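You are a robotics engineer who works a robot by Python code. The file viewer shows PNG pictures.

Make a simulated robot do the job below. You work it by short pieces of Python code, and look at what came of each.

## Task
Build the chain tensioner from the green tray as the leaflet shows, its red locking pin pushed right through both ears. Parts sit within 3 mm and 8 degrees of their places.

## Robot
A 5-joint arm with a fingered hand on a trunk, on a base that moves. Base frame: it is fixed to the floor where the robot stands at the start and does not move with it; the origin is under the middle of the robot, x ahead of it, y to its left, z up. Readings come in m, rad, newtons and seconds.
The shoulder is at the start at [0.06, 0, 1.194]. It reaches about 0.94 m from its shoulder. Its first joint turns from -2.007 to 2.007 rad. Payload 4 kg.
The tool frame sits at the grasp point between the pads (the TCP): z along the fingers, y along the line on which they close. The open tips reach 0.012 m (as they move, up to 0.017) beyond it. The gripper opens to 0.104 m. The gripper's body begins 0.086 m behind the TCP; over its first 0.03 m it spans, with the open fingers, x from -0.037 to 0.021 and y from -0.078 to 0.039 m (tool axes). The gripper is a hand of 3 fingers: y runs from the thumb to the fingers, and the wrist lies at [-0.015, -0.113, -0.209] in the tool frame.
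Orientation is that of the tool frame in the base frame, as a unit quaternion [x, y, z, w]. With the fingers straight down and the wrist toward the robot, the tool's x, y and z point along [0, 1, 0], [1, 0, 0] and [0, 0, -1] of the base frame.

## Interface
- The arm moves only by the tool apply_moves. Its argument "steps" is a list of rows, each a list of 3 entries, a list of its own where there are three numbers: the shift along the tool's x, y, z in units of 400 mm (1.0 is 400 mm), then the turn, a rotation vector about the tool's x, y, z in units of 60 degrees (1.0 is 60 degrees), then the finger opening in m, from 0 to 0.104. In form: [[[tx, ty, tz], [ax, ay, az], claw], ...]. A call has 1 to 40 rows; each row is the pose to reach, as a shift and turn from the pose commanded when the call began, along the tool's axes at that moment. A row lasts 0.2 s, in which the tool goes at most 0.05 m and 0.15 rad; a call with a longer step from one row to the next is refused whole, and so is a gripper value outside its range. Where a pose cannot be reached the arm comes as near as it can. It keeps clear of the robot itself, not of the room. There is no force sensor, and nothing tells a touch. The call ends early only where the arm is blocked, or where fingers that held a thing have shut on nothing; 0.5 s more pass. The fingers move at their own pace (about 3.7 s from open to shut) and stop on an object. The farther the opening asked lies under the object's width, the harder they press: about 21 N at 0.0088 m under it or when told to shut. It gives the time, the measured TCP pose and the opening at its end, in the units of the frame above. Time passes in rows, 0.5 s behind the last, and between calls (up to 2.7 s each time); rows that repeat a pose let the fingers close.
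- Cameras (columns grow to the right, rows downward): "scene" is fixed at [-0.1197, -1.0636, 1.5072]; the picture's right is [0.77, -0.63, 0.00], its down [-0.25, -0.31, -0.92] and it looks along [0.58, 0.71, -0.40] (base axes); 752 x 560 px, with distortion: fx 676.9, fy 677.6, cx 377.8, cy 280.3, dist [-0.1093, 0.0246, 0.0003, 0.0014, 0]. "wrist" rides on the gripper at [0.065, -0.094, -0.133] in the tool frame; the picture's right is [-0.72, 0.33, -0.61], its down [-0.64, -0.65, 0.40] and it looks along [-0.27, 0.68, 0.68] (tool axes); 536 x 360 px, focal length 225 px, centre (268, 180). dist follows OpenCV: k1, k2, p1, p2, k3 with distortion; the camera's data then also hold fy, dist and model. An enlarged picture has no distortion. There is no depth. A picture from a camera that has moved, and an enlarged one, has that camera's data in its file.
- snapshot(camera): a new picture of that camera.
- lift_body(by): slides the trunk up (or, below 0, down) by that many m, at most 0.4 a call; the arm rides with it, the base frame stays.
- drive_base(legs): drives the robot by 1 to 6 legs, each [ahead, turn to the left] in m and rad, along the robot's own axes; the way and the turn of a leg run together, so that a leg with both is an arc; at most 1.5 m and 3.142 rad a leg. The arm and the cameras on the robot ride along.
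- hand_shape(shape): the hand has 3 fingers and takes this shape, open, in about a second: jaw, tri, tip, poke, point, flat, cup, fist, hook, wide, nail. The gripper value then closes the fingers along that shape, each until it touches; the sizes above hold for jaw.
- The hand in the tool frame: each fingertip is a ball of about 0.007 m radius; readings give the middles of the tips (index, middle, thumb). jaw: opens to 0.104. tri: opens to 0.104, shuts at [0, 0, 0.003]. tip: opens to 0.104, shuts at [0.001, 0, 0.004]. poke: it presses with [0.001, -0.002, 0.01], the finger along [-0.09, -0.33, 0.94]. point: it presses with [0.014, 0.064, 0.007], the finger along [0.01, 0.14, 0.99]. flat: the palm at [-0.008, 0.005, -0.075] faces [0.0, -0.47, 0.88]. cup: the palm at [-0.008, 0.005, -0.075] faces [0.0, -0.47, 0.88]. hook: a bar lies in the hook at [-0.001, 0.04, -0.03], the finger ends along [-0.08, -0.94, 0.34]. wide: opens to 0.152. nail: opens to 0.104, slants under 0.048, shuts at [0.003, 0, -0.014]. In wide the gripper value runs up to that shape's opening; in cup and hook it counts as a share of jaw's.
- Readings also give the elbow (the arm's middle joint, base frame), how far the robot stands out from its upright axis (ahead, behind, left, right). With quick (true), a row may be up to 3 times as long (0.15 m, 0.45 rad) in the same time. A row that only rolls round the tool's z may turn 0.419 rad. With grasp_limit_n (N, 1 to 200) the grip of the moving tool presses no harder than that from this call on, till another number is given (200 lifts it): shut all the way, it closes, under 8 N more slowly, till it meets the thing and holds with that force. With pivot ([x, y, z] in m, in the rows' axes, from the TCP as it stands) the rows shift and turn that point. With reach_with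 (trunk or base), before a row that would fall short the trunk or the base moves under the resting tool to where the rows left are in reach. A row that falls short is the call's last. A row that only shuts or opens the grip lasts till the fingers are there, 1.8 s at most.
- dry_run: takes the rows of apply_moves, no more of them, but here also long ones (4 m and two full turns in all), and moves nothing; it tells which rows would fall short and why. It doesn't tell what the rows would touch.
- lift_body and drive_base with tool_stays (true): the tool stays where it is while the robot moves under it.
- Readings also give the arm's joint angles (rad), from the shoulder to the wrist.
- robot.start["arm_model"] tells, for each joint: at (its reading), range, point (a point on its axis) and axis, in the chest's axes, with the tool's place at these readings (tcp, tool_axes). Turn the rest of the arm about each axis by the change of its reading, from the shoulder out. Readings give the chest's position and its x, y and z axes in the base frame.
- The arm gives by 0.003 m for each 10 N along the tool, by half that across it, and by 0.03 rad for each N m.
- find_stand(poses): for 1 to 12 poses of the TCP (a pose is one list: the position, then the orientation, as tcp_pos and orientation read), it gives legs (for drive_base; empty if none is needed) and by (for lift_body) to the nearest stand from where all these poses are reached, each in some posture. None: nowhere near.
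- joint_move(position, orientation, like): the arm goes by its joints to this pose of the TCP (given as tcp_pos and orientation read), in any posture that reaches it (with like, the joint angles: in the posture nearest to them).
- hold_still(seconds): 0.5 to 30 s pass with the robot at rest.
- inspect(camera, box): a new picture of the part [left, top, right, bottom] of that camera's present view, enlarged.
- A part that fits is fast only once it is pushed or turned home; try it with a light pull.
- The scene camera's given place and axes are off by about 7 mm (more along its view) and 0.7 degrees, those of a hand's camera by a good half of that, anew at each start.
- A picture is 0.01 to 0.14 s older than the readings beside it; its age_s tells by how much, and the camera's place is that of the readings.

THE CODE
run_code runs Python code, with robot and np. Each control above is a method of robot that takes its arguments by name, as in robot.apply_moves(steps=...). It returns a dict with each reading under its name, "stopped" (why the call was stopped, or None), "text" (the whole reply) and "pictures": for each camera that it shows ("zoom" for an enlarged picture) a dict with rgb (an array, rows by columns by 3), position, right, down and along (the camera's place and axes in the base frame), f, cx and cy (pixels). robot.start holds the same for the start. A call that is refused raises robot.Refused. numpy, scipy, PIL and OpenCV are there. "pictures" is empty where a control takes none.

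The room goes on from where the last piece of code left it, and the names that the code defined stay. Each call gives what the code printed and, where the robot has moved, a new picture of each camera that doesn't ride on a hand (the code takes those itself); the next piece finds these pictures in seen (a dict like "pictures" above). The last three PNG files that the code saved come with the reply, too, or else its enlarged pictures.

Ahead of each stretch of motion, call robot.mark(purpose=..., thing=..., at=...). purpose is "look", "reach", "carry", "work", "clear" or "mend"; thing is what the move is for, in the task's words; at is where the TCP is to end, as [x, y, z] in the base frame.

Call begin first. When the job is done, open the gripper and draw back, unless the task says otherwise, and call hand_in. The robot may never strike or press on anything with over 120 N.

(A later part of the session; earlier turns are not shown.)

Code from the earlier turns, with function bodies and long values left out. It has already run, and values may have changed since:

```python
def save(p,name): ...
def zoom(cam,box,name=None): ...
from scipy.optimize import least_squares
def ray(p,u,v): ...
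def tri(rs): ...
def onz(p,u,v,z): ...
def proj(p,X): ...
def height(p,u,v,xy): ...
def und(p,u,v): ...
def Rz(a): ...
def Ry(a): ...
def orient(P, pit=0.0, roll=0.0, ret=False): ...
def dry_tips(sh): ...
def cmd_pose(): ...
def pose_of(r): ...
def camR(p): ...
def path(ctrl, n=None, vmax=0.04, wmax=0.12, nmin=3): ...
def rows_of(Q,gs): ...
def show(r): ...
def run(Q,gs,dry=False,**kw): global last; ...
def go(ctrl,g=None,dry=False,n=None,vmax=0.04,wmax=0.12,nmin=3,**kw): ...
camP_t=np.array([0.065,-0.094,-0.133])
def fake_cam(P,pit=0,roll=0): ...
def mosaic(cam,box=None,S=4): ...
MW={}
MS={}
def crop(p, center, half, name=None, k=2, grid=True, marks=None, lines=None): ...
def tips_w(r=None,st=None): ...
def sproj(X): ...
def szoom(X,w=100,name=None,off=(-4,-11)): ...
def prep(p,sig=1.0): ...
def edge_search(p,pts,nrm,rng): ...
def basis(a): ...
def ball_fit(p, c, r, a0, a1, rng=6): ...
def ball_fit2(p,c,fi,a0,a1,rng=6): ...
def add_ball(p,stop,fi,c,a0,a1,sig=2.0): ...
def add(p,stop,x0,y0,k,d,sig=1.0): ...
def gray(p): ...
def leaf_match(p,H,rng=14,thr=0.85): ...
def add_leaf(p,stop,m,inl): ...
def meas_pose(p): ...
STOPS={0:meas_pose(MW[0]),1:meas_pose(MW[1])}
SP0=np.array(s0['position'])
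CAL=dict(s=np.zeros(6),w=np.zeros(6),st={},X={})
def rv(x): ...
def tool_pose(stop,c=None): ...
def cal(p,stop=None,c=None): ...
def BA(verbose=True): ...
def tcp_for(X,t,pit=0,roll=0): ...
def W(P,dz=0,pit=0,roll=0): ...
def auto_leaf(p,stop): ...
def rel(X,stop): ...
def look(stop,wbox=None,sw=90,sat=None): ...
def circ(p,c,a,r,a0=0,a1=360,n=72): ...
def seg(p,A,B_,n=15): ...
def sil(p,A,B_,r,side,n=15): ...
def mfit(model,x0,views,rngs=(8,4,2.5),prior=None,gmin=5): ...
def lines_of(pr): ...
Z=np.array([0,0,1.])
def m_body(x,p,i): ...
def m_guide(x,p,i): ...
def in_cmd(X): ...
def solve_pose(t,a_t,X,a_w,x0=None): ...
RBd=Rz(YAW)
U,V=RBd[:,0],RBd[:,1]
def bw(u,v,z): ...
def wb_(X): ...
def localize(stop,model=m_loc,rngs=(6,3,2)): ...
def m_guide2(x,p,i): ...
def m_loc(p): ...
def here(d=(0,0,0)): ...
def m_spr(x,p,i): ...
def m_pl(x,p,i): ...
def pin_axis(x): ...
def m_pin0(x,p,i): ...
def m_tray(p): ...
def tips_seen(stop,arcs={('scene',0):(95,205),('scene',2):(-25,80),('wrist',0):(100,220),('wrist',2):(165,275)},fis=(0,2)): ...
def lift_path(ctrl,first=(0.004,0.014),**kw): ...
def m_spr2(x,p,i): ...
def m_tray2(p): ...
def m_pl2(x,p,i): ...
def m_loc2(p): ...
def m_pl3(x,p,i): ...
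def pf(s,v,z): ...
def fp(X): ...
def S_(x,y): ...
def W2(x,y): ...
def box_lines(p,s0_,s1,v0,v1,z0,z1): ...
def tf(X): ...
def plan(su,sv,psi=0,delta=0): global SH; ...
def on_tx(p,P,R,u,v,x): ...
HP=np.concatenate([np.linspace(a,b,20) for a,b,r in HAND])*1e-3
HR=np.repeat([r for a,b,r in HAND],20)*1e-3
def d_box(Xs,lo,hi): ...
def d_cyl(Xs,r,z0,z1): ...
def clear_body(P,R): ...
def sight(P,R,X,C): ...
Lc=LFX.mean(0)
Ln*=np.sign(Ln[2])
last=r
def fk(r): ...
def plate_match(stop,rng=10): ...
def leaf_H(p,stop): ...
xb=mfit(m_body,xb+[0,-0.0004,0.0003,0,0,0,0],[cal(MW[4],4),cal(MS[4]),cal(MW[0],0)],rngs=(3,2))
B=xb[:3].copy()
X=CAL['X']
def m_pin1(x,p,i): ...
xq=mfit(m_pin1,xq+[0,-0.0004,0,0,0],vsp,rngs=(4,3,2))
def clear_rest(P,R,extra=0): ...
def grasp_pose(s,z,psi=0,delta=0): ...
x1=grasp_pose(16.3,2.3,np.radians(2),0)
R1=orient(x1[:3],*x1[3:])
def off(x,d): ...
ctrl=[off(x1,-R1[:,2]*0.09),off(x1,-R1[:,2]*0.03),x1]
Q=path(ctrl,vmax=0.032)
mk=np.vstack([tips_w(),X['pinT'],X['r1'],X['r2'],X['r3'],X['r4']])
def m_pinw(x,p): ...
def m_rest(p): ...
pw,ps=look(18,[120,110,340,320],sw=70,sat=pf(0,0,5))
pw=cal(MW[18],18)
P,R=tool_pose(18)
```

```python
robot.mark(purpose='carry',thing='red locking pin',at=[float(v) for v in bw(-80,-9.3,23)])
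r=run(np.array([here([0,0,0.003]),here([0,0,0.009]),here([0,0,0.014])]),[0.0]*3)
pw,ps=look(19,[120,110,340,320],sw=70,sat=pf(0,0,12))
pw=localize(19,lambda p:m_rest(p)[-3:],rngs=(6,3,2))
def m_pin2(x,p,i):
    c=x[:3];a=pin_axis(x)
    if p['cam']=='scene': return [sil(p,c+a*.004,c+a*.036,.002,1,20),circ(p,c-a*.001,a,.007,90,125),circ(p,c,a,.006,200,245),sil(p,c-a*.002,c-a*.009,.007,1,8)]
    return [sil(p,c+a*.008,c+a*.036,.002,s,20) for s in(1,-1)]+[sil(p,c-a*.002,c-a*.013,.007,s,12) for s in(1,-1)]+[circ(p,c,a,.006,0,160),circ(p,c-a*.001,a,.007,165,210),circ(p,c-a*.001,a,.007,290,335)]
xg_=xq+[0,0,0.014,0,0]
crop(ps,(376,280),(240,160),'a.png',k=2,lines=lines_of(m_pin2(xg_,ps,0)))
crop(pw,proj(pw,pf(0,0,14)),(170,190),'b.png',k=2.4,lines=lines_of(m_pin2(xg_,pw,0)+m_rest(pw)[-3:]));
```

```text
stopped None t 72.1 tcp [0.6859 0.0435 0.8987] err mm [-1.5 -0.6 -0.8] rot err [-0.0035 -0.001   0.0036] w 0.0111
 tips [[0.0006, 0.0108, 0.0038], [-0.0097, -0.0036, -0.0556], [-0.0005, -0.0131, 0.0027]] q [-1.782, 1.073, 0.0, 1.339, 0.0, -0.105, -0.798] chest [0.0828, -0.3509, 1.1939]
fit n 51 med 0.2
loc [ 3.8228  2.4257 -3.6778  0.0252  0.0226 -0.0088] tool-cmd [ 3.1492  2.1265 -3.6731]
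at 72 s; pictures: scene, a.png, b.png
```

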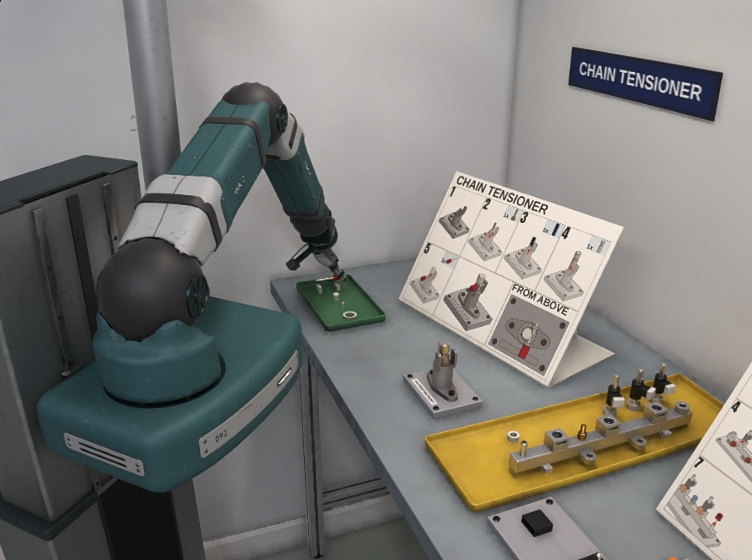

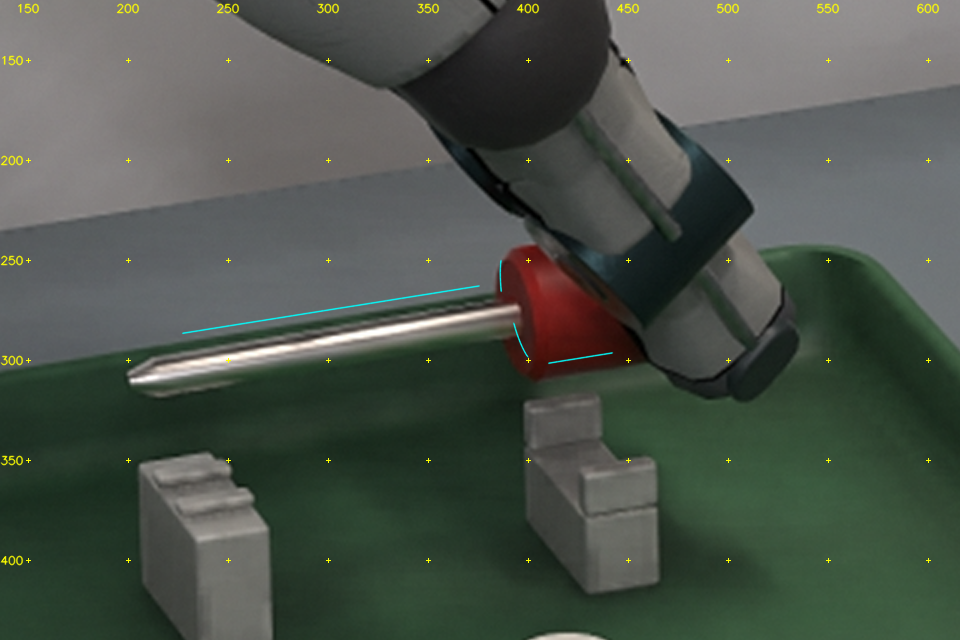

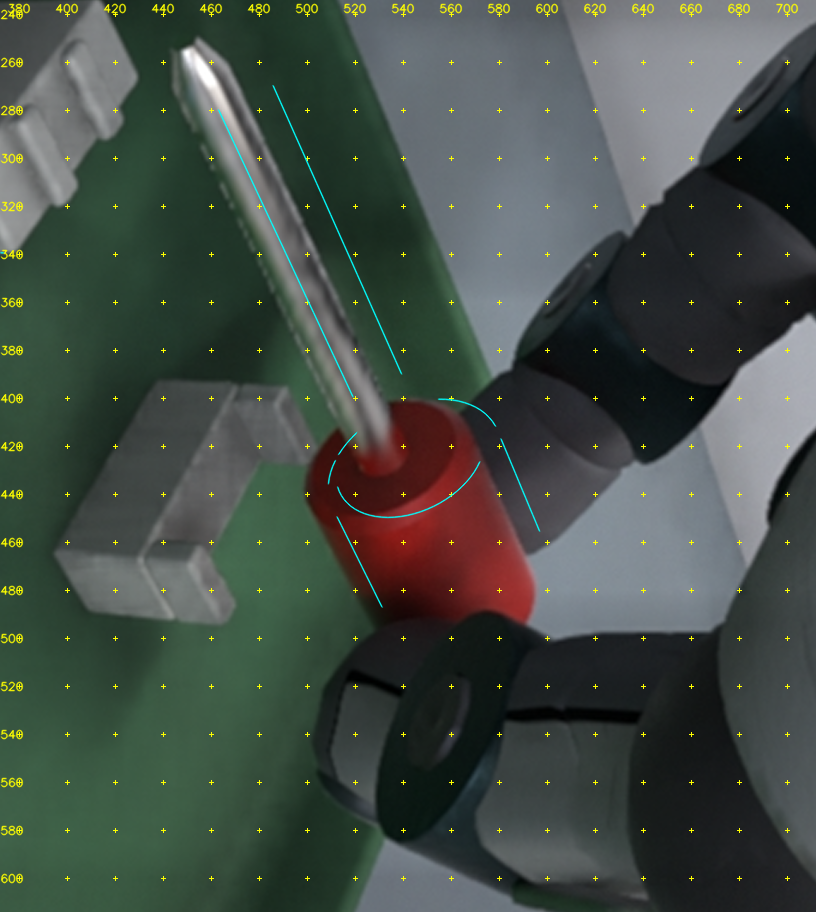

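```python
def mfit(model,x0,views,rngs=(8,4,2.5),prior=None,gmin=5,xp0=None):
    x=np.array(x0,float);x0=x.copy() if xp0 is None else np.array(xp0,float)
    for rng in rngs:
        T=[]
        for i,p in enumerate(views):
            pr=model(x,p,i);E,N,ok=[np.concatenate([q[j] for q in pr]) for j in range(3)]
            s,g=edge_search(p,E,N,rng);T.append((E+s[:,None]*N,N,ok&(g>gmin)))
        fs=1.5 if rng>3 else 0.7
        def f(y):
            e=np.concatenate([(((np.concatenate([q[0] for q in model(y,p,i)])-T[i][0])*T[i][1]).sum(1))[T[i][2]] for i,p in enumerate(views)])
            e=np.sign(e)*fs*np.sqrt(np.log1p((e/fs)**2))*0.6
            return np.r_[e,(y-x0)/prior] if prior is not None else e
        so=least_squares(f,x,x_scale=0.001,diff_step=None);x=so.x
    print('fit n',len(so.fun),'med',(np.median(np.abs(so.fun))/0.6).round(2));return x
CAL['st'][19]=np.zeros(6)
pw=localize(19,lambda p:m_rest(p)[-3:],rngs=(6,3,2))
c=proj(pw,pf(0,0,14))
tipX=tri([ray(ps,200.5,309),ray(pw,450.5,253)]);hfX=tri([ray(ps,396,277),ray(pw,531,422)]);print(fp(tipX[0]),tipX[1],fp(hfX[0]),hfX[1])
a=tipX[0]-hfX[0];a/=np.linalg.norm(a)
xh=mfit(m_pin2,[*hfX[0],np.arctan2(a[1],a[0]),np.arcsin(a[2])],[pw,ps],rngs=(3,2));print(fp(xh[:3]),np.degrees(xh[3:]),fp(xh[:3]+pin_axis(xh)*.0417))
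P,R=tool_pose(19);t_h=(xh[:3]-P)@R;d_h=pin_axis(xh)@R;print(t_h,d_h)
P,R=tool_pose(17);print((xq[:3]-P)@R,pin_axis(xq)@R)
crop(ps,(376,280),(200,100),'a.png',k=2.4,grid=False,lines=lines_of(m_pin2(xh,ps,0)))
crop(pw,(520,380),(110,150),'b.png',k=2.4,grid=False,lines=lines_of(m_pin2(xh,pw,0)));
HOLE=bw(-17,-9.25,20.15);LP=0.0417
def ins_pose(depth,d=(0,0,0),aw=None,x0=None):
    aw=U if aw is None else aw
    return solve_pose(t_h+d_h*LP,d_h,HOLE+U*depth+np.array(d),aw,x0=x0 if x0 is not None else [*bw(-80,-9,20),1.09,1.5])
for dep in(-30,-25,-20,-15,-10,-5,0,10,20,29,36,41.7):
    x2=ins_pose(dep*1e-3);P=x2[:3];R=orient(P,*x2[3:]);tip=HOLE+U*dep*1e-3
    print(dep,x2,'scene',[float(sight(P,R,tip-U*k*1e-3,SP0)) for k in(0,10,20,30,40,50,61)],clear_body(P,R)['pl'])
x2=ins_pose(-0.020)
ctrl=[here([0,0,0.08]),(0.575,-0.15,1.0,0.45,0.35),off(x2,np.array([0,0,0.02])-U*0.012+V*0.02),x2]
Q=path(ctrl,vmax=0.035,wmax=0.13)
for q in Q[::2]:
    R=orient(q[:3],*q[3:]);Xs=q[:3]+HP@R.T;tip=q[:3]+R@(t_h+d_h*LP)
    print(tf(q[:3]),'tip',wb_(tip).round(),'leaf',((Xs-Lc)@Ln-HR).min().round(3),'table',(Xs[:,2]-HR).min().round(3),'body',clear_body(q[:3],R)['pl'][0])
run(Q,[0.0]*len(Q),dry=True)
```

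```text
fit n 51 med 0.46
loc [ 0.2008  0.3132  0.1689  0.0328  0.0122 -0.0001] tool-cmd [-0.4727  0.014   0.1736]
[-42.1798  -1.6426  13.1722] [np.float64(0.0005048402312804862), np.float64(0.0005048402312806212)] [ 0.0777 -0.1987 12.7386] [np.float64(0.0003208808119979235), np.float64(0.0003208808119979191)]
fit n 102 med 0.38
[ 1.3415  0.6514 12.1984] [168.4549   3.8759] [-40.0417  -3.6355  15.0172]
[ 0.0152  0.0011 -0.001 ] [ 0.8075 -0.08   -0.5844]
[ 0.0155  0.0004 -0.0033] [ 0.8551  0.0163 -0.5181]
-30 [ 0.475  -0.376   0.9501  1.2123  1.5635] scene [-4.9, -8.1, -5.7, -7.7, 1.0, -0.0, 2.0] (np.float64(54.5), 8)
-25 [ 0.4798 -0.3775  0.95    1.2115  1.5587] scene [-5.2, -8.2, -5.5, -7.6, 1.2, 0.0, 2.0] (np.float64(50.9), 8)
-20 [ 0.4845 -0.379   0.95    1.2108  1.554 ] scene [-5.5, -8.0, -5.3, -7.4, 1.4, 0.0, 2.0] (np.float64(47.5), 8)
-15 [ 0.4893 -0.3805  0.95    1.2101  1.5494] scene [-5.8, -7.6, -5.1, -7.2, 1.6, 0.0, 2.1] (np.float64(44.4), 8)
-10 [ 0.4941 -0.3821  0.95    1.2095  1.545 ] scene [-6.2, -7.3, -4.8, -7.0, 1.8, 0.0, 2.1] (np.float64(41.5), 8)
-5 [ 0.4988 -0.3836  0.95    1.2088  1.5407] scene [-6.5, -7.2, -4.6, -6.8, 1.8, 0.1, 2.1] (np.float64(38.9), 8)
0 [ 0.5036 -0.3851  0.95    1.2082  1.5365] scene [-6.8, -7.1, -4.3, -6.5, 1.8, 0.1, 2.1] (np.float64(36.6), 8)
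10 [ 0.5131 -0.3881  0.95    1.2071  1.5284] scene [-7.2, -6.8, -3.9, -6.1, 1.8, 0.1, 2.2] (np.float64(26.8), 6)
20 [ 0.5227 -0.3912  0.95    1.206   1.5208] scene [-7.2, -6.4, -3.5, -5.6, 1.8, 0.1, 2.3] (np.float64(17.1), 6)
29 [ 0.5312 -0.3939  0.95    1.2052  1.5142] scene [-7.8, -5.9, -3.2, -5.2, 1.8, 0.1, 2.3] (np.float64(8.7), 6)
36 [ 0.5379 -0.396   0.95    1.2045  1.5093] scene [-8.2, -5.6, -3.0, -5.0, 1.8, 0.1, 2.3] (np.float64(2.8), 6)
41.7 [ 0.5433 -0.3977  0.95    1.204   1.5054] scene [-8.1, -5.3, -2.8, -4.7, 1.8, 0.1, 2.4] (np.float64(-0.4), 6)
[0.6425 0.2482 0.9054] tip [-80. 449. -21.] leaf 0.069 table 0.895 body 324.5
[0.6391 0.2332 0.9494] tip [-83. 438.  27.] leaf 0.097 table 0.939 body 337.6
[0.6301 0.193  0.978 ] tip [-90. 408.  66.] leaf 0.126 table 0.967 body 336.8
[0.6213 0.1536 0.988 ] tip [-94. 380.  84.] leaf 0.144 table 0.976 body 317.0
[0.6128 0.115  0.9917] tip [-93. 351.  93.] leaf 0.153 table 0.979 body 292.3
[0.6051 0.0775 0.9935] tip [-90. 322.  98.] leaf 0.162 table 0.98 body 262.2
[0.5982 0.041  0.9939] tip [-84. 291.  99.] leaf 0.169 table 0.979 body 233.0
[0.592  0.0055 0.9929] tip [-76. 259.  96.] leaf 0.174 table 0.977 body 195.0
[ 0.5864 -0.0292  0.9908] tip [-67. 224.  90.] leaf 0.177 table 0.974 body 152.5
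[ 0.5815 -0.0632  0.9875] tip [-59. 187.  82.] leaf 0.183 table 0.971 body 111.0
[ 0.577  -0.0966  0.9832] tip [-53. 147.  71.] leaf 0.192 table 0.966 body 74.6
[ 0.5733 -0.1304  0.9779] tip [-48. 104.  60.] leaf 0.204 table 0.961 body 48.6
[ 0.5709 -0.1652  0.9707] tip [-45.  58.  46.] leaf 0.191 table 0.954 body 35.3
[ 0.5716 -0.2001  0.9599] tip [-42.  11.  31.] leaf 0.175 table 0.944 body 48.8
[ 0.5759 -0.2162  0.95  ] tip [-37.  -9.  20.] leaf 0.166 table 0.935 body 47.5
29 would fall short: row 28 (row 28: the arm can't take that pose from this posture; short by 0.015 m and 6.213 rad; another posture of the arm reaches the last pose; with reach_with the robot looks for a place from which the rows are in reach)
fingertips at the last pose, as now bent (base frame): [[0.48, -0.385, 0.941], [0.501, -0.41, 0.993], [0.488, -0.366, 0.955]]
at 72 s; pictures: scene, a.png, b.png
```

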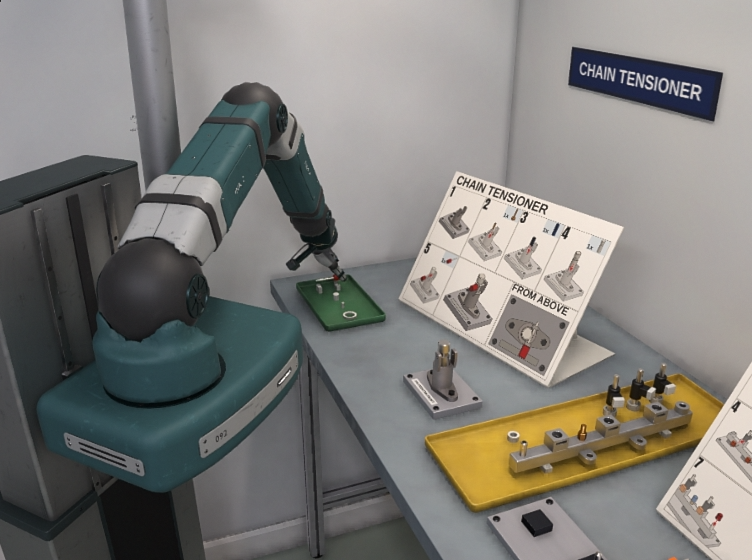

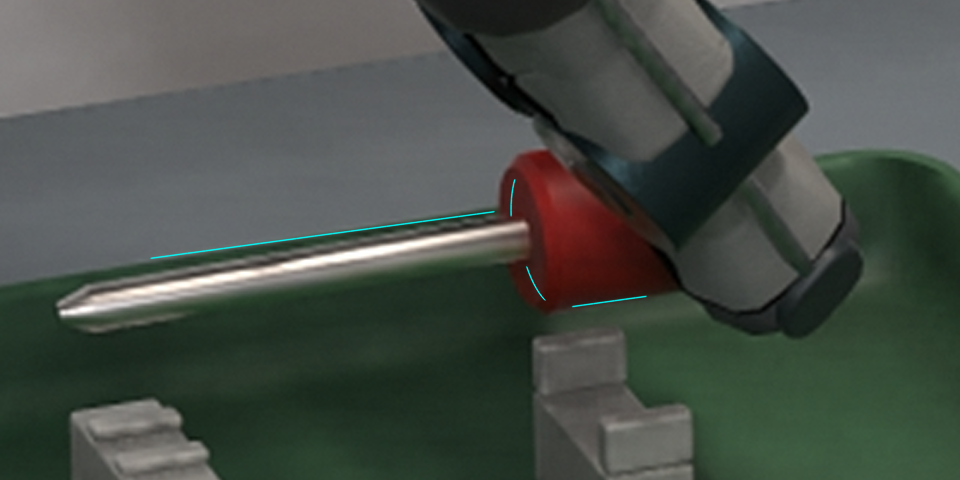

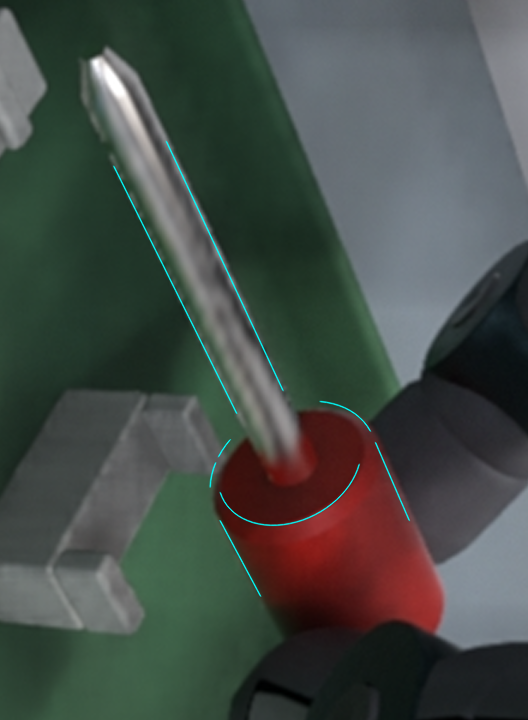

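```python
P,R=tool_pose(17);t_h=(xq[:3]-P)@R;d_h=pin_axis(xq)@R
def x_from_hand(stop):
    P,R=tool_pose(stop);a=R@d_h;return np.r_[P+R@t_h,np.arctan2(a[1],a[0]),np.arcsin(a[2])]
x0_=x_from_hand(19)
xh=mfit(m_pin2,x0_+[0,0,-0.0004,0,-0.01],[pw],rngs=(3,2),prior=np.array([.0003]*3+[.008]*2),xp0=x0_)
P,R=tool_pose(19);t_h=(xh[:3]-P)@R;d_h=pin_axis(xh)@R;print(t_h,d_h,proj(pw,xh[:3]+pin_axis(xh)*LP),proj(ps,xh[:3]+pin_axis(xh)*LP))
x2=ins_pose(-0.020);print(x2)
ctrl=[here([0,0,0.08]),(0.575,-0.15,0.995,0.45,0.35),off(x2,np.array([0,0,0.015])-U*0.010+V*0.02),x2]
Q=path(ctrl,vmax=0.035,wmax=0.13)
for i,q in enumerate(Q):
    P=q[:3];R=orient(P,*q[3:]);pts=[P+R@(t_h+d_h*k) for k in(LP,0.025,0.005,-0.01,-0.02)];C=P+R@camP_t
    a=(pts[0]-C);b=pts[0]-SP0;dd=R@d_h;n1=np.cross(a,dd);n2=np.cross(b,dd)
    print(i,wb_(pts[0]).round(),[float(sight(P,R,X_,SP0)) for X_ in pts],'plane angle',np.degrees(np.arccos(n1@n2/np.linalg.norm(n1)/np.linalg.norm(n2))).round(),'axis angle',np.degrees(np.arccos(b@dd/np.linalg.norm(b))).round())
```

```text
fit n 85 med 0.19
[ 0.0155 -0.0002 -0.0029] [ 0.8545  0.0144 -0.5192] [450.2222 252.201 ] [203.5012 305.5123]
[ 0.4823 -0.3795  0.9464  1.0812  1.5098]
0 [-81. 452. -23.] [26.2, 24.0, 5.6, -2.5, -6.8] plane angle 16.0 axis angle 105.0
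1 [-82. 450.  -5.] [28.1, 23.9, 5.7, -2.0, -6.8] plane angle 17.0 axis angle 105.0
2 [-85. 441.  24.] [34.0, 23.6, 5.6, -0.8, -6.7] plane angle 19.0 axis angle 103.0
3 [-89. 427.  47.] [37.4, 22.8, 5.1, -1.0, -6.3] plane angle 22.0 axis angle 100.0
4 [-92. 412.  62.] [36.7, 21.7, 4.4, -1.7, -5.7] plane angle 23.0 axis angle 97.0
5 [-93. 398.  72.] [35.6, 20.3, 3.6, -2.5, -4.9] plane angle 24.0 axis angle 93.0
6 [-95. 385.  79.] [34.1, 18.7, 2.7, -3.5, -4.0] plane angle 25.0 axis angle 89.0
7 [-95. 371.  84.] [32.2, 16.7, 1.8, -4.5, -3.1] plane angle 25.0 axis angle 84.0
8 [-94. 357.  88.] [29.8, 14.5, 1.0, -5.5, -2.1] plane angle 24.0 axis angle 80.0
9 [-93. 343.  91.] [26.3, 12.0, 0.3, -6.8, -1.1] plane angle 22.0 axis angle 75.0
10 [-90. 328.  92.] [22.4, 9.3, 0.0, -7.5, -0.1] plane angle 21.0 axis angle 71.0
11 [-87. 313.  93.] [18.1, 6.3, -0.6, -6.8, 0.8] plane angle 18.0 axis angle 66.0
12 [-84. 298.  93.] [13.5, 3.3, -2.9, -5.4, 1.6] plane angle 15.0 axis angle 62.0
13 [-80. 281.  92.] [8.6, 0.2, -5.3, -4.2, 2.4] plane angle 11.0 axis angle 58.0
14 [-76. 265.  90.] [3.3, -2.6, -7.5, -2.9, 3.1] plane angle 6.0 axis angle 55.0
15 [-72. 247.  88.] [-2.0, -6.7, -5.8, -1.7, 3.8] plane angle 1.0 axis angle 52.0
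16 [-68. 229.  84.] [-7.6, -9.0, -3.3, -0.5, 4.3] plane angle 6.0 axis angle 50.0
17 [-64. 210.  80.] [-6.8, -4.8, -0.8, 0.6, 4.7] plane angle 13.0 axis angle 48.0
18 [-60. 191.  76.] [-1.1, -0.6, 1.6, 1.7, 5.1] plane angle 20.0 axis angle 47.0
19 [-56. 171.  71.] [4.5, 3.6, 3.9, 2.7, 5.3] plane angle 27.0 axis angle 47.0
20 [-53. 150.  66.] [2.8, 2.9, 6.1, 3.5, 5.5] plane angle 35.0 axis angle 48.0
21 [-50. 128.  60.] [-3.2, -1.9, 8.1, 4.3, 5.5] plane angle 42.0 axis angle 49.0
22 [-47. 106.  55.] [-4.7, -6.0, 8.9, 4.9, 5.5] plane angle 49.0 axis angle 51.0
23 [-45.  83.  49.] [1.3, -6.8, 6.4, 4.7, 5.5] plane angle 55.0 axis angle 54.0
24 [-44.  59.  43.] [7.2, -3.4, 3.7, 4.3, 5.4] plane angle 60.0 axis angle 57.0
25 [-42.  34.  36.] [0.7, 0.2, 0.7, 4.0, 5.2] plane angle 65.0 axis angle 61.0
26 [-41.  12.  29.] [-4.6, 0.1, -2.0, 3.7, 4.9] plane angle 68.0 axis angle 64.0
27 [-39.  -4.  23.] [-7.5, -2.3, -3.7, 3.6, 4.7] plane angle 69.0 axis angle 67.0
28 [-37.  -9.  20.] [-8.2, -2.8, -4.2, 3.6, 4.7] plane angle 70.0 axis angle 67.0
at 72 s; pictures: none, as the robot has not moved
```

```python
xm=Q[24].copy()
Q=path([here([0,0,0.08]),(0.578,-0.13,1.0,0.40,0.25),xm],vmax=0.035,wmax=0.13)
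rr=robot.dry_run(steps=rows_of(Q,[0.0]*len(Q)));print(len(Q),rr['text']);assert rr['text'].startswith('every row')
print(min(clear_body(q[:3],orient(q[:3],*q[3:]))['pl'][0] for q in Q))
r=run(Q,[0.0]*len(Q))
MW[20]=mosaic('wrist',[0,0,440,360]);STOPS[20]=meas_pose(MW[20]);x0_=x_from_hand(20)
MS[20]=szoom(x0_[:3]+pin_axis(x0_)*0.01,80);pw,ps=cal(MW[20],20),cal(MS[20])
def pin_pts(x): return np.array([x[:3]+pin_axis(x)*k for k in(LP,0,-0.02)])
bodyX=np.array([X[n] for n in['holeF','holeB','cFL','cBR','cBL','cFR','scrFL','scrBR','scrFR','scrBL','lFL','lBR','hexL','hexR']])
crop(ps,(376,280),(260,200),'a.png',k=2,marks=proj(ps,pin_pts(x0_)))
crop(pw,(880,720),(880,720),'b.png',k=0.6,grid=False,marks=proj(pw,np.vstack([bodyX,pin_pts(x0_)])))
crop(pw,proj(pw,x0_[:3]+pin_axis(x0_)*.012),(130,160),'c.png',k=3,marks=proj(pw,pin_pts(x0_)));
```

```text
26 every row is in reach
fingertips at the last pose, as now bent (base frame): [[0.494, -0.335, 0.953], [0.511, -0.36, 1.007], [0.492, -0.317, 0.97]]
33.2
stopped None t 77.7 tcp [ 0.4949 -0.3296  0.9627] err mm [ 0.4 -0.3 -1.1] rot err [-0.0019  0.0008  0.0018] w 0.0119
 tips [[0.0006, 0.0108, 0.0038], [-0.0089, -0.0037, -0.0559], [0.0, -0.0137, 0.0036]] q [-1.194, 0.604, 0.0, 1.909, 0.0, 0.965, 1.325] chest [0.0829, -0.3509, 1.1939]
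at 78 s; pictures: scene, a.png, b.png, c.png
```

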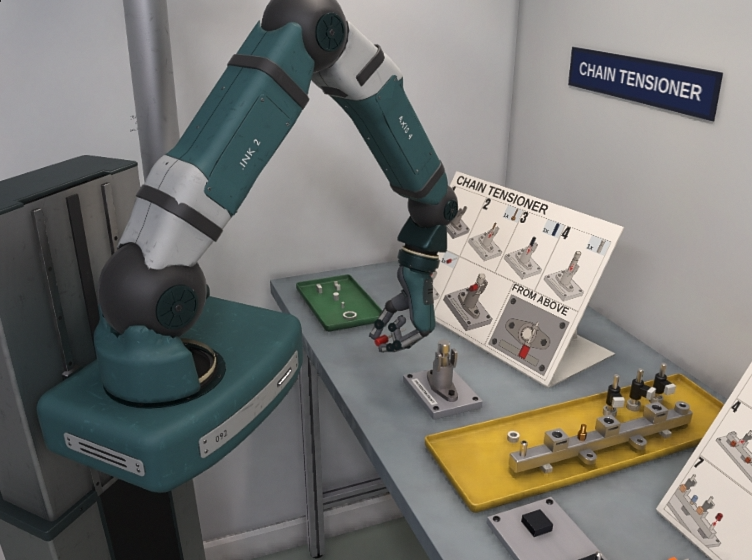

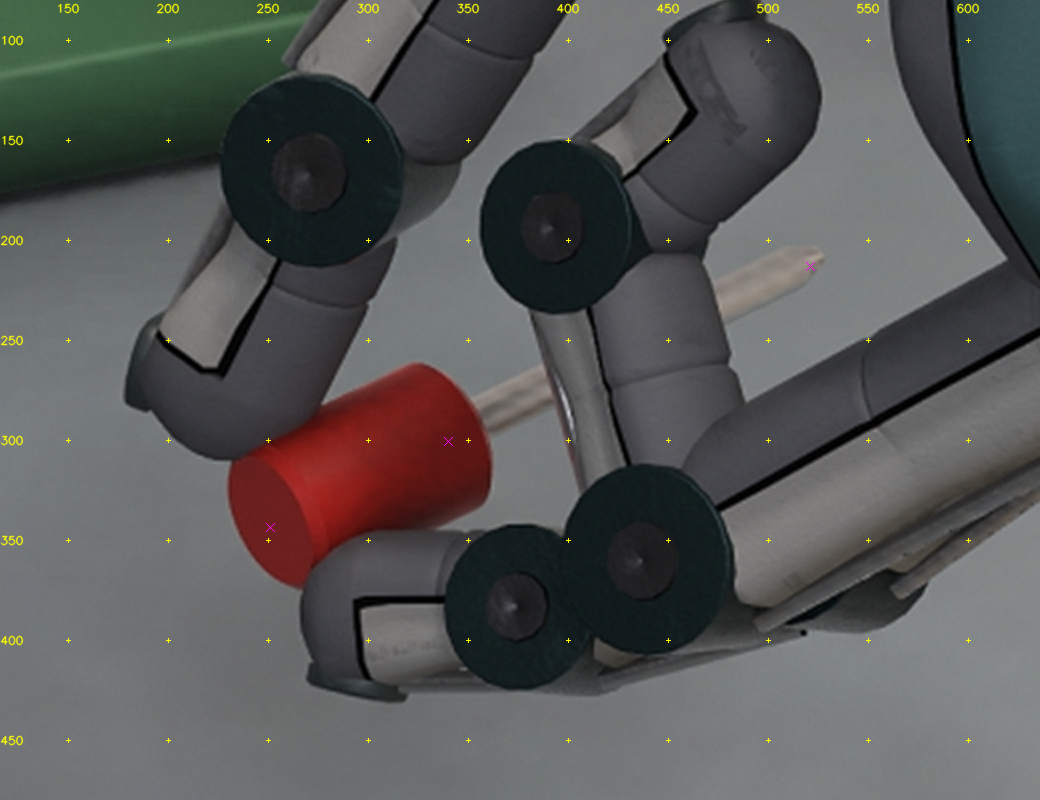

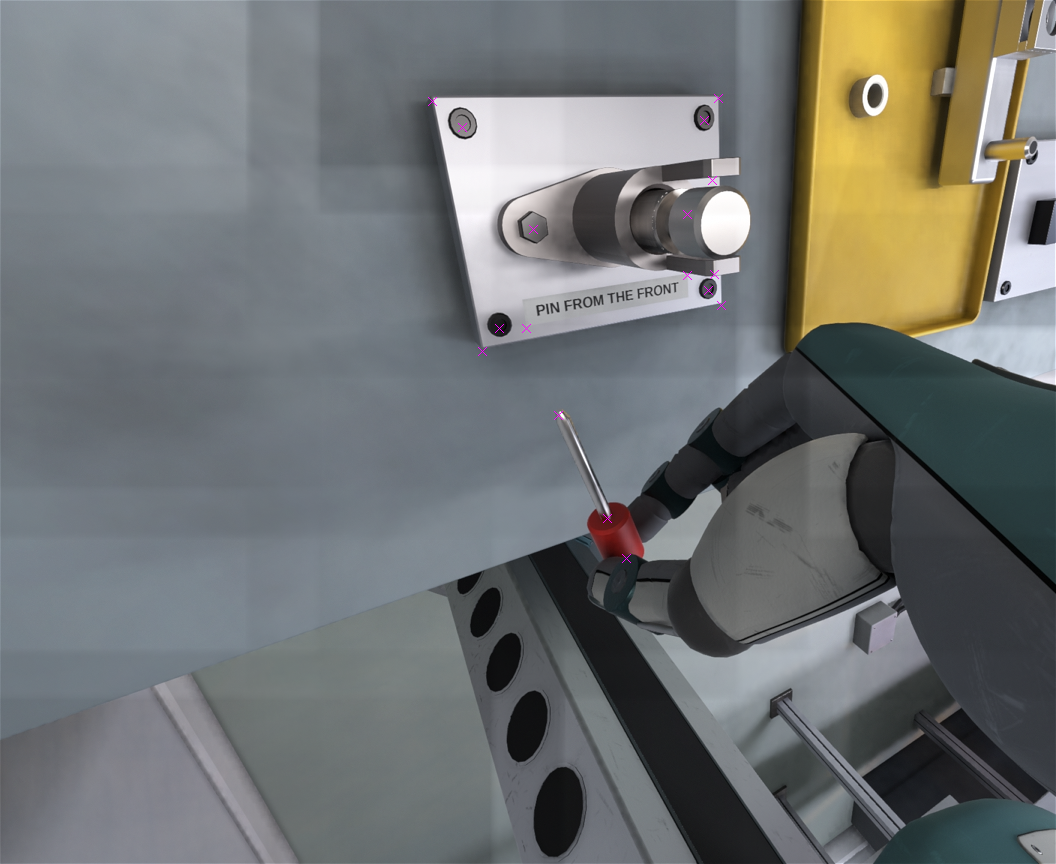

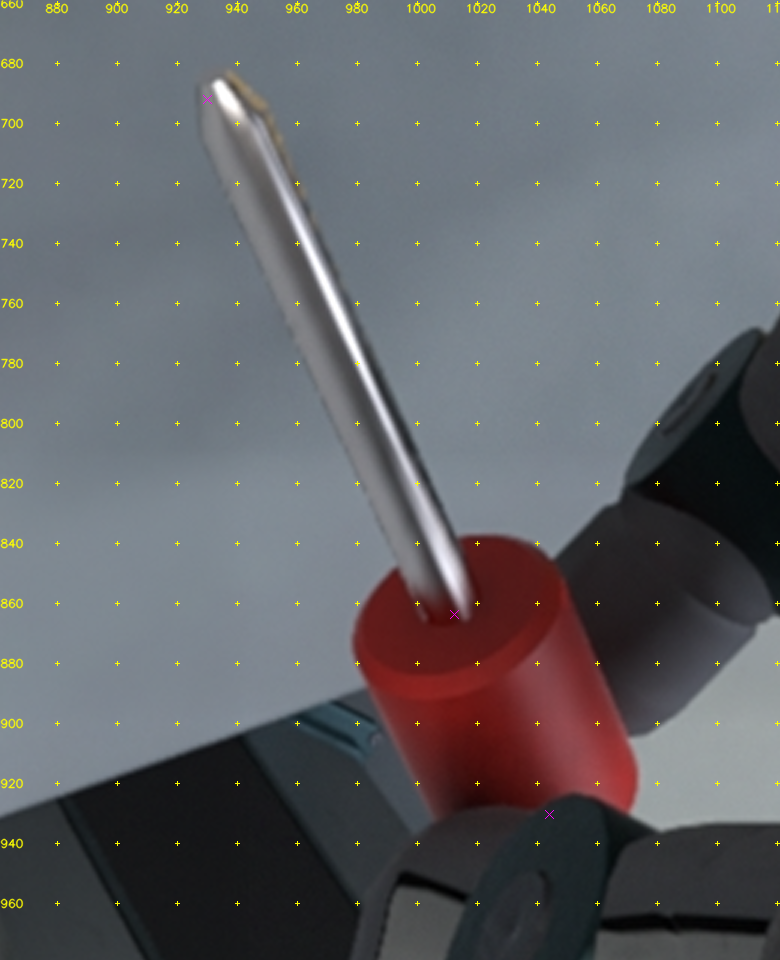

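```python
def hidden_body(p,Xs):
    C=wb_(p['position']);Xb=wb_(Xs);t=np.linspace(0.004,0.75,260)
    S=Xb[:,None,:]+(C-Xb)[:,None,:]*t[None,:,None];rr=np.hypot(S[...,0],S[...,1]);z=S[...,2]
    ins=((rr<16.7)&(z<-0.3))|((rr<10.8)&(z<40.5)&(z>1))|((abs(S[...,0])>12.3)&(abs(S[...,0])<16.7)&(S[...,1]<-2.5)&(S[...,1]>-15.9)&(z<26.9)&(z>0))
    return ins.any(1)
def hidden_hand(p,stop,Xs):
    P,R=tool_pose(stop);Hs=np.vstack([P+HP[:-40:2]@R.T,[P+R@(t_h+d_h*k) for k in np.linspace(-0.018,0.042,30)]]);Rr=np.r_[HR[:-40:2]+0.003,np.where(np.linspace(-0.018,0.042,30)<0,0.009,0.0035)]
    C=p['position'];D=Xs-C;L=np.linalg.norm(D,axis=1);D=D/L[:,None];t=(Hs-C)@D.T
    dd=np.sqrt(np.maximum(((Hs-C)**2).sum(1)[:,None]-t**2,0))
    return ((dd<Rr[:,None])&(t<L[None,:])).any(0)
EDG=[((44.5,55,-48.25),(44.5,-55,-48.25),30),((-44.5,55,-48.25),(-44.5,-55,-48.25),30),((40,59.5,-48.25),(-40,59.5,-48.25),25),((40,-59.6,-48.25),(-40,-59.6,-48.25),25)]
for s in(1,-1):
    EDG+=[((s*17,-5,27.2),(s*17,-13.5,27.2),12),((s*12,-5,27.2),(s*12,-13.5,27.2),12),((s*12.6,-4.2,27.2),(s*16.4,-4.2,27.2),8),((s*12.6,-16.2,25.2),(s*16.4,-16.2,25.2),8),((s*17,-2.2,3),(s*17,-2.2,23),10),((s*12,-2.2,3),(s*12,-2.2,23),10),((s*12.6,-2.2,0),(s*16.4,-2.2,0),6)]
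def body_model(stop):
    p0=cal(MW[stop],stop);oks=[]
    for a,b,n in EDG:
        Xs=np.linspace(bw(*a),bw(*b),n);uv=proj(p0,Xs);h,w=p0['rgb'].shape[:2]
        oks.append(~hidden_body(p0,Xs)&~hidden_hand(p0,stop,Xs)&(uv>10).all(1)&(uv<[w-10,h-10]).all(1))
    return lambda p:[seg(p,bw(*a),bw(*b),n)[:2]+(ok,) for (a,b,n),ok in zip(EDG,oks)]+[circ(p,B,Z,xb[3],125,235)]
def localize(stop,model,rngs=(8,4,2)):
    def mod(x,p,i):
        c=dict(CAL);c['st']={stop:x};return model(cal(MW[stop],stop,c))
    x=mfit(mod,np.zeros(6),[cal(MW[stop],stop)],rngs=rngs,prior=np.array([.0007]*3+[.002]*3));CAL['st'][stop]=x;print('loc',x*1e3,'tool-cmd (u,v,z)',(tool_pose(stop)[0]-MW[stop]['state']['P'])@RBd*1e3)
    return cal(MW[stop],stop)
bm=body_model(20);pw=localize(20,bm,(9,4,2))
def m_pin3(x,p,i):
    c=x[:3];a=pin_axis(x)
    if p['cam']=='scene': return [sil(p,c+a*.006,c+a*.010,.002,s,8) for s in(1,-1)]+[sil(p,c+a*.032,c+a*.038,.002,s,12) for s in(1,-1)]+[sil(p,c-a*.002,c-a*.009,.007,s,10) for s in(1,-1)]+[circ(p,c-a*.020,a,.006,100,235),circ(p,c-a*.001,a,.007,-95,40)]
    return [sil(p,c+a*.008,c+a*.036,.002,s,20) for s in(1,-1)]+[sil(p,c-a*.002,c-a*.011,.007,s,12) for s in(1,-1)]+[circ(p,c,a,.006,0,160),circ(p,c-a*.001,a,.007,165,200),circ(p,c-a*.001,a,.007,300,335)]
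tipX=tri([ray(ps,526.5,207),ray(pw,932.5,685)]);print(wb_(tipX[0]),tipX[1])
a=tipX[0]-x0_[:3];a/=np.linalg.norm(a)
xh=mfit(m_pin3,[*x0_[:3],np.arctan2(a[1],a[0]),np.arcsin(a[2])],[pw,ps],rngs=(5,3,2));print(wb_(pin_pts(xh)))
P,R=tool_pose(20);print('before',t_h,d_h);print('now',(xh[:3]-P)@R,pin_axis(xh)@R)
crop(ps,(376,280),(180,120),'a.png',k=3,grid=False,lines=lines_of(m_pin3(xh,ps,0)),marks=proj(ps,pin_pts(xh)))
crop(pw,proj(pw,xh[:3]+pin_axis(xh)*.012),(110,150),'b.png',k=2.4,grid=False,lines=lines_of(m_pin3(xh,pw,0)),marks=proj(pw,pin_pts(xh)))
crop(pw,(990,370),(290,225),'c.png',k=2.1,grid=False,lines=lines_of(bm(pw)),marks=proj(pw,bodyX));
```

```text
fit n 217 med 0.24
loc [-0.6649  0.86    1.2267  1.2802 -0.8529  1.3726] tool-cmd (u,v,z) [-0.5351  0.1307  0.946 ]
[-42.8676  58.2068  43.4907] [np.float64(0.00036900236870080573), np.float64(0.00036900236870066234)]
fit n 138 med 0.3
[[ -43.169    59.1188   42.3962]
 [ -82.933    46.9834   39.1646]
 [-102.0045   41.1631   37.6146]]
before [ 0.0155 -0.0002 -0.0029] [ 0.8545  0.0144 -0.5192]
now [ 0.0167  0.0007 -0.003 ] [ 0.8584  0.0155 -0.5128]
at 78 s; pictures: a.png, b.png, c.png
```

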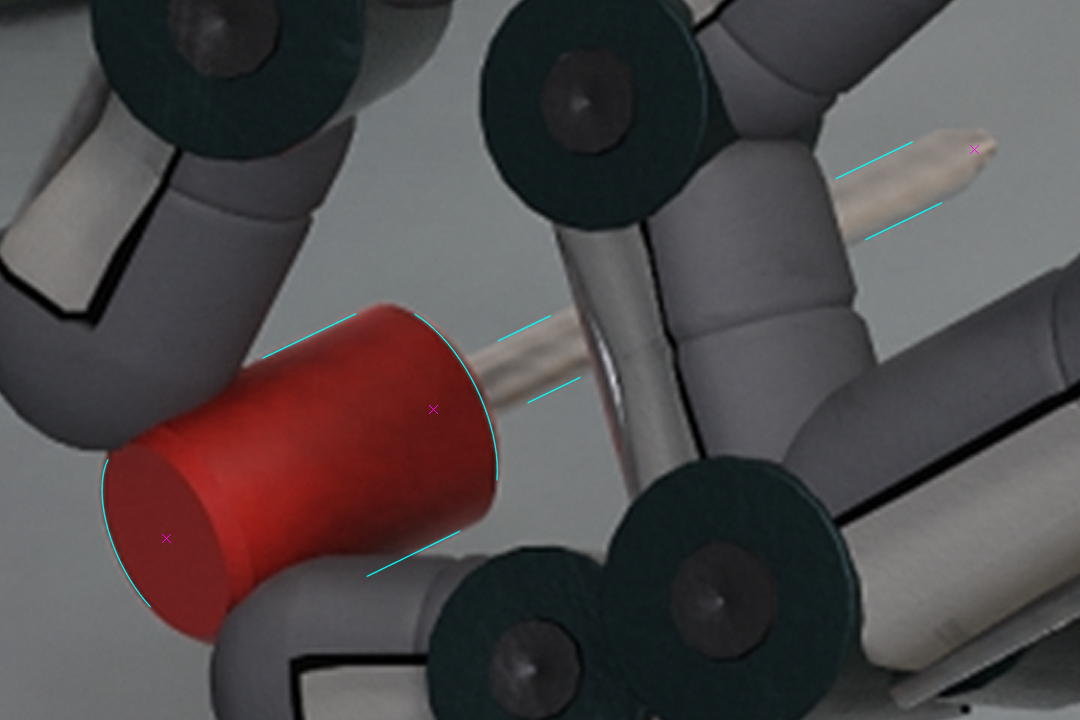

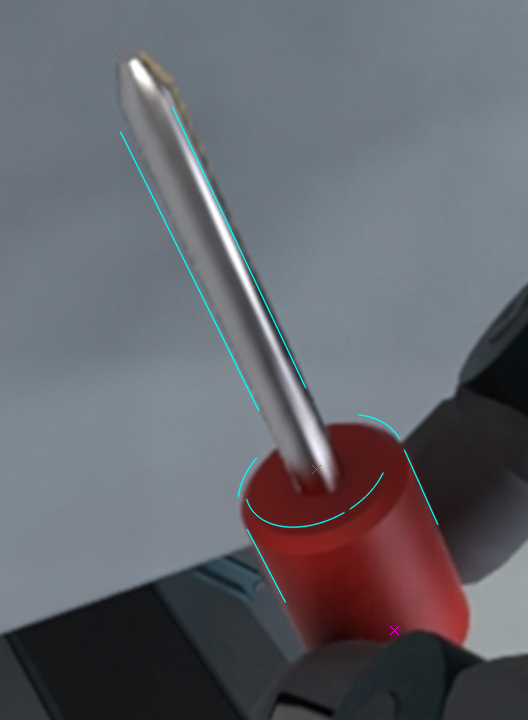

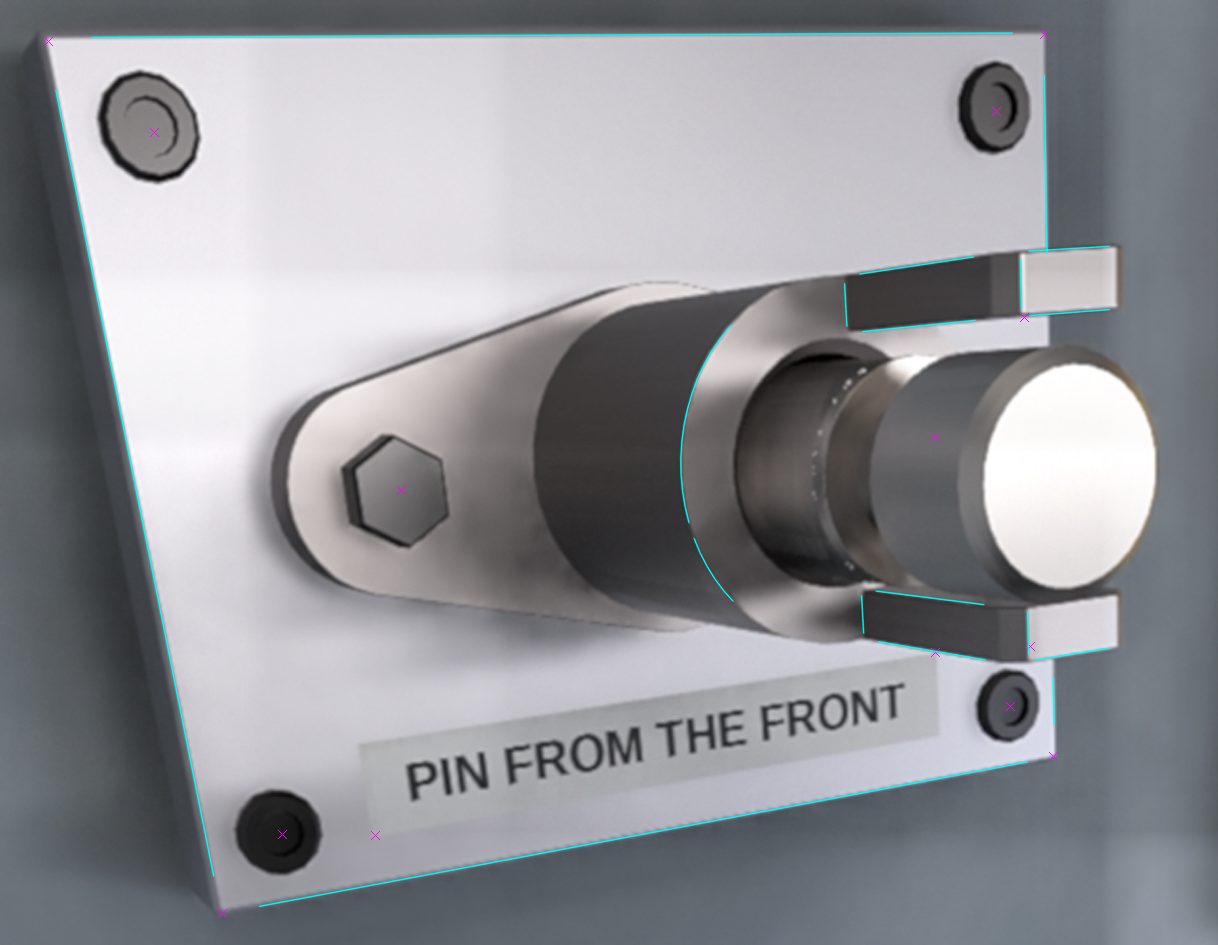

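```python
add(MW[20],20,700,145,2.1,dict(scrBL=(153,126),scrBR=(998,106),scrFL=(283,831),scrFR=(1012,706),hexL=(399,490),lBL=(358,743),lBR=(936,654),lFR=(939,736),lFL=(372,834)))
print(plate_match(20))
t=proj(ps,tips_w());add_ball(MS[20],20,0,(306,385),150,260,3);add_ball(MS[20],20,2,(232,263),30,140,3)
BA(False);X=CAL['X']
print({n:wb_(X[n]).round(1).tolist() for n in ['holeF','holeB','cFL','cBR','scrFL','scrBR','scrBL','scrFR','hexL']})
pw,ps=cal(MW[20],20),cal(MS[20])
z6=zoom('wrist',[205,165,295,240]);z6.update(cam='wrist');pz=cal(z6,20);print(z6['f'])
bodyX=np.array([X[n] for n in['holeF','holeB','cFL','cBR','cBL','cFR','scrFL','scrBR','scrFR','scrBL','lFL','lBR','hexL','hexR']])
crop(MW[20],(955,720),(50,50),'a.png',k=8)
crop(MW[20],(1020,875),(60,60),'b.png',k=7)
crop(pw,(1150,360),(110,120),'c.png',k=4,grid=True,lines=lines_of(bm(pw)),marks=proj(pw,bodyX));
```

```text
5
scene 20 0 [305.1444 386.9523] 0.26
scene 20 2 [231.0739 263.1321] 1.06
scene [ 0.0012 -0.0044  0.0018 -0.0171  0.0067  0.0004] [0.001  0.0011 0.0011 0.0008 0.001  0.0009]
wrist [ 0.0067 -0.0026 -0.0033 -0.0054 -0.0053  0.0013] [0.0003 0.0003 0.0003 0.0011 0.0009 0.001 ]
{0: [-0.2, -0.0, 0.1, -0.5, -0.6, -0.6], 1: [-0.3, -0.3, -0.8, 0.6, 2.5, -0.6], 2: [0.6, -0.5, 0.7, 0.1, -0.8, 0.1], 3: [-0.0, 0.0, -0.0, 0.0, 0.0, 0.0], 4: [0.1, 0.1, 0.2, 0.4, -0.1, 0.9], 5: [-0.1, 0.1, -0.2, 0.0, -0.0, -0.1], 6: [-0.1, -0.1, -0.3, -0.0, -0.0, 0.0], 7: [-0.1, -0.2, 0.0, -0.2, 0.3, 0.3], 8: [0.0, -0.0, -0.0, -0.0, 0.0, 0.0], 9: [-0.2, 0.1, 0.0, 0.3, 0.1, -0.1], 10: [-0.4, 0.3, 0.0, 0.6, 0.9, -0.1], 11: [-0.0, 0.0, -0.0, 0.0, 0.0, 0.0], 12: [-0.0, 0.1, -0.4, -0.0, -0.2, -0.3], 13: [0.5, -0.3, 0.1, -0.6, -0.8, 0.1], 14: [0.6, -0.1, 0.1, -0.2, -0.8, 0.0], 15: [0.2, 0.1, -0.0, 0.1, -0.2, -0.0], 16: [0.2, 0.4, 0.2,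 0.7, -0.9, -0.2], 17: [0.0, -0.0, 0.0, -0.0, 0.0, -0.0], 18: [-0.0, -0.0, 0.0, -0.0, 0.0, -0.0], 19: [-0.0, -0.0, -0.0, -0.0, -0.0, -0.0], 20: [-0.5, 0.2, 0.1, 0.8, 1.2, 1.1]}
rms [('scene', 0, 0.18), ('wrist', 0, 0.38), ('wrist', 1, 0.15), ('wrist', 2, 0.21), ('wrist', 4, 0.14), ('wrist', 16, 0.31), ('wrist', 12, 0.63), ('wrist', 7, 0.56), ('wrist', 5, 0.16), ('wrist', 9, 0.15), ('wrist', 10, 0.2), ('wrist', 13, 0.14), ('wrist', 14, 0.12), ('wrist', 15, 0.08), ('wrist', 20, 0.38)]
balls [[0.7, -0.8], [0.2, 1.1], [0.1, -0.1], [-0.6, -0.4], [-0.7, -0.8], [-0.3, -0.5], [-0.2, -0.2], [0.7, 1.3], [-1.1, -1.2], [0.1, -0.8], [0.6, -0.4], [-0.1, -0.8], [-0.8, -0.7], [0.7, -1.7], [-1.1, -0.5], [0.1, 0.6], [0.1, -0.4], [0.1, -0.7], [-1.5, 0.7], [-0.7, 0.6], [0.9, 0.6], [-1.3, -0.5], [-0.7, -1.0], [-1.2, 1.0]]
{'holeF': [-16.9, -9.3, 20.0], 'holeB': [12.1, -9.4, 20.0], 'cFL': [-44.5, 59.2, -48.5], 'cBR': [44.5, -59.8, -48.4], 'scrFL': [-35.9, 50.8, -46.4], 'scrBR': [36.1, -51.1, -46.4], 'scrBL': [36.1, 50.8, -46.4], 'scrFR': [-35.9, -51.1, -46.4], 'hexL': [0.3, 34.0, -35.5]}
1079.0
at 78 s; pictures: a.png, b.png, c.png
```

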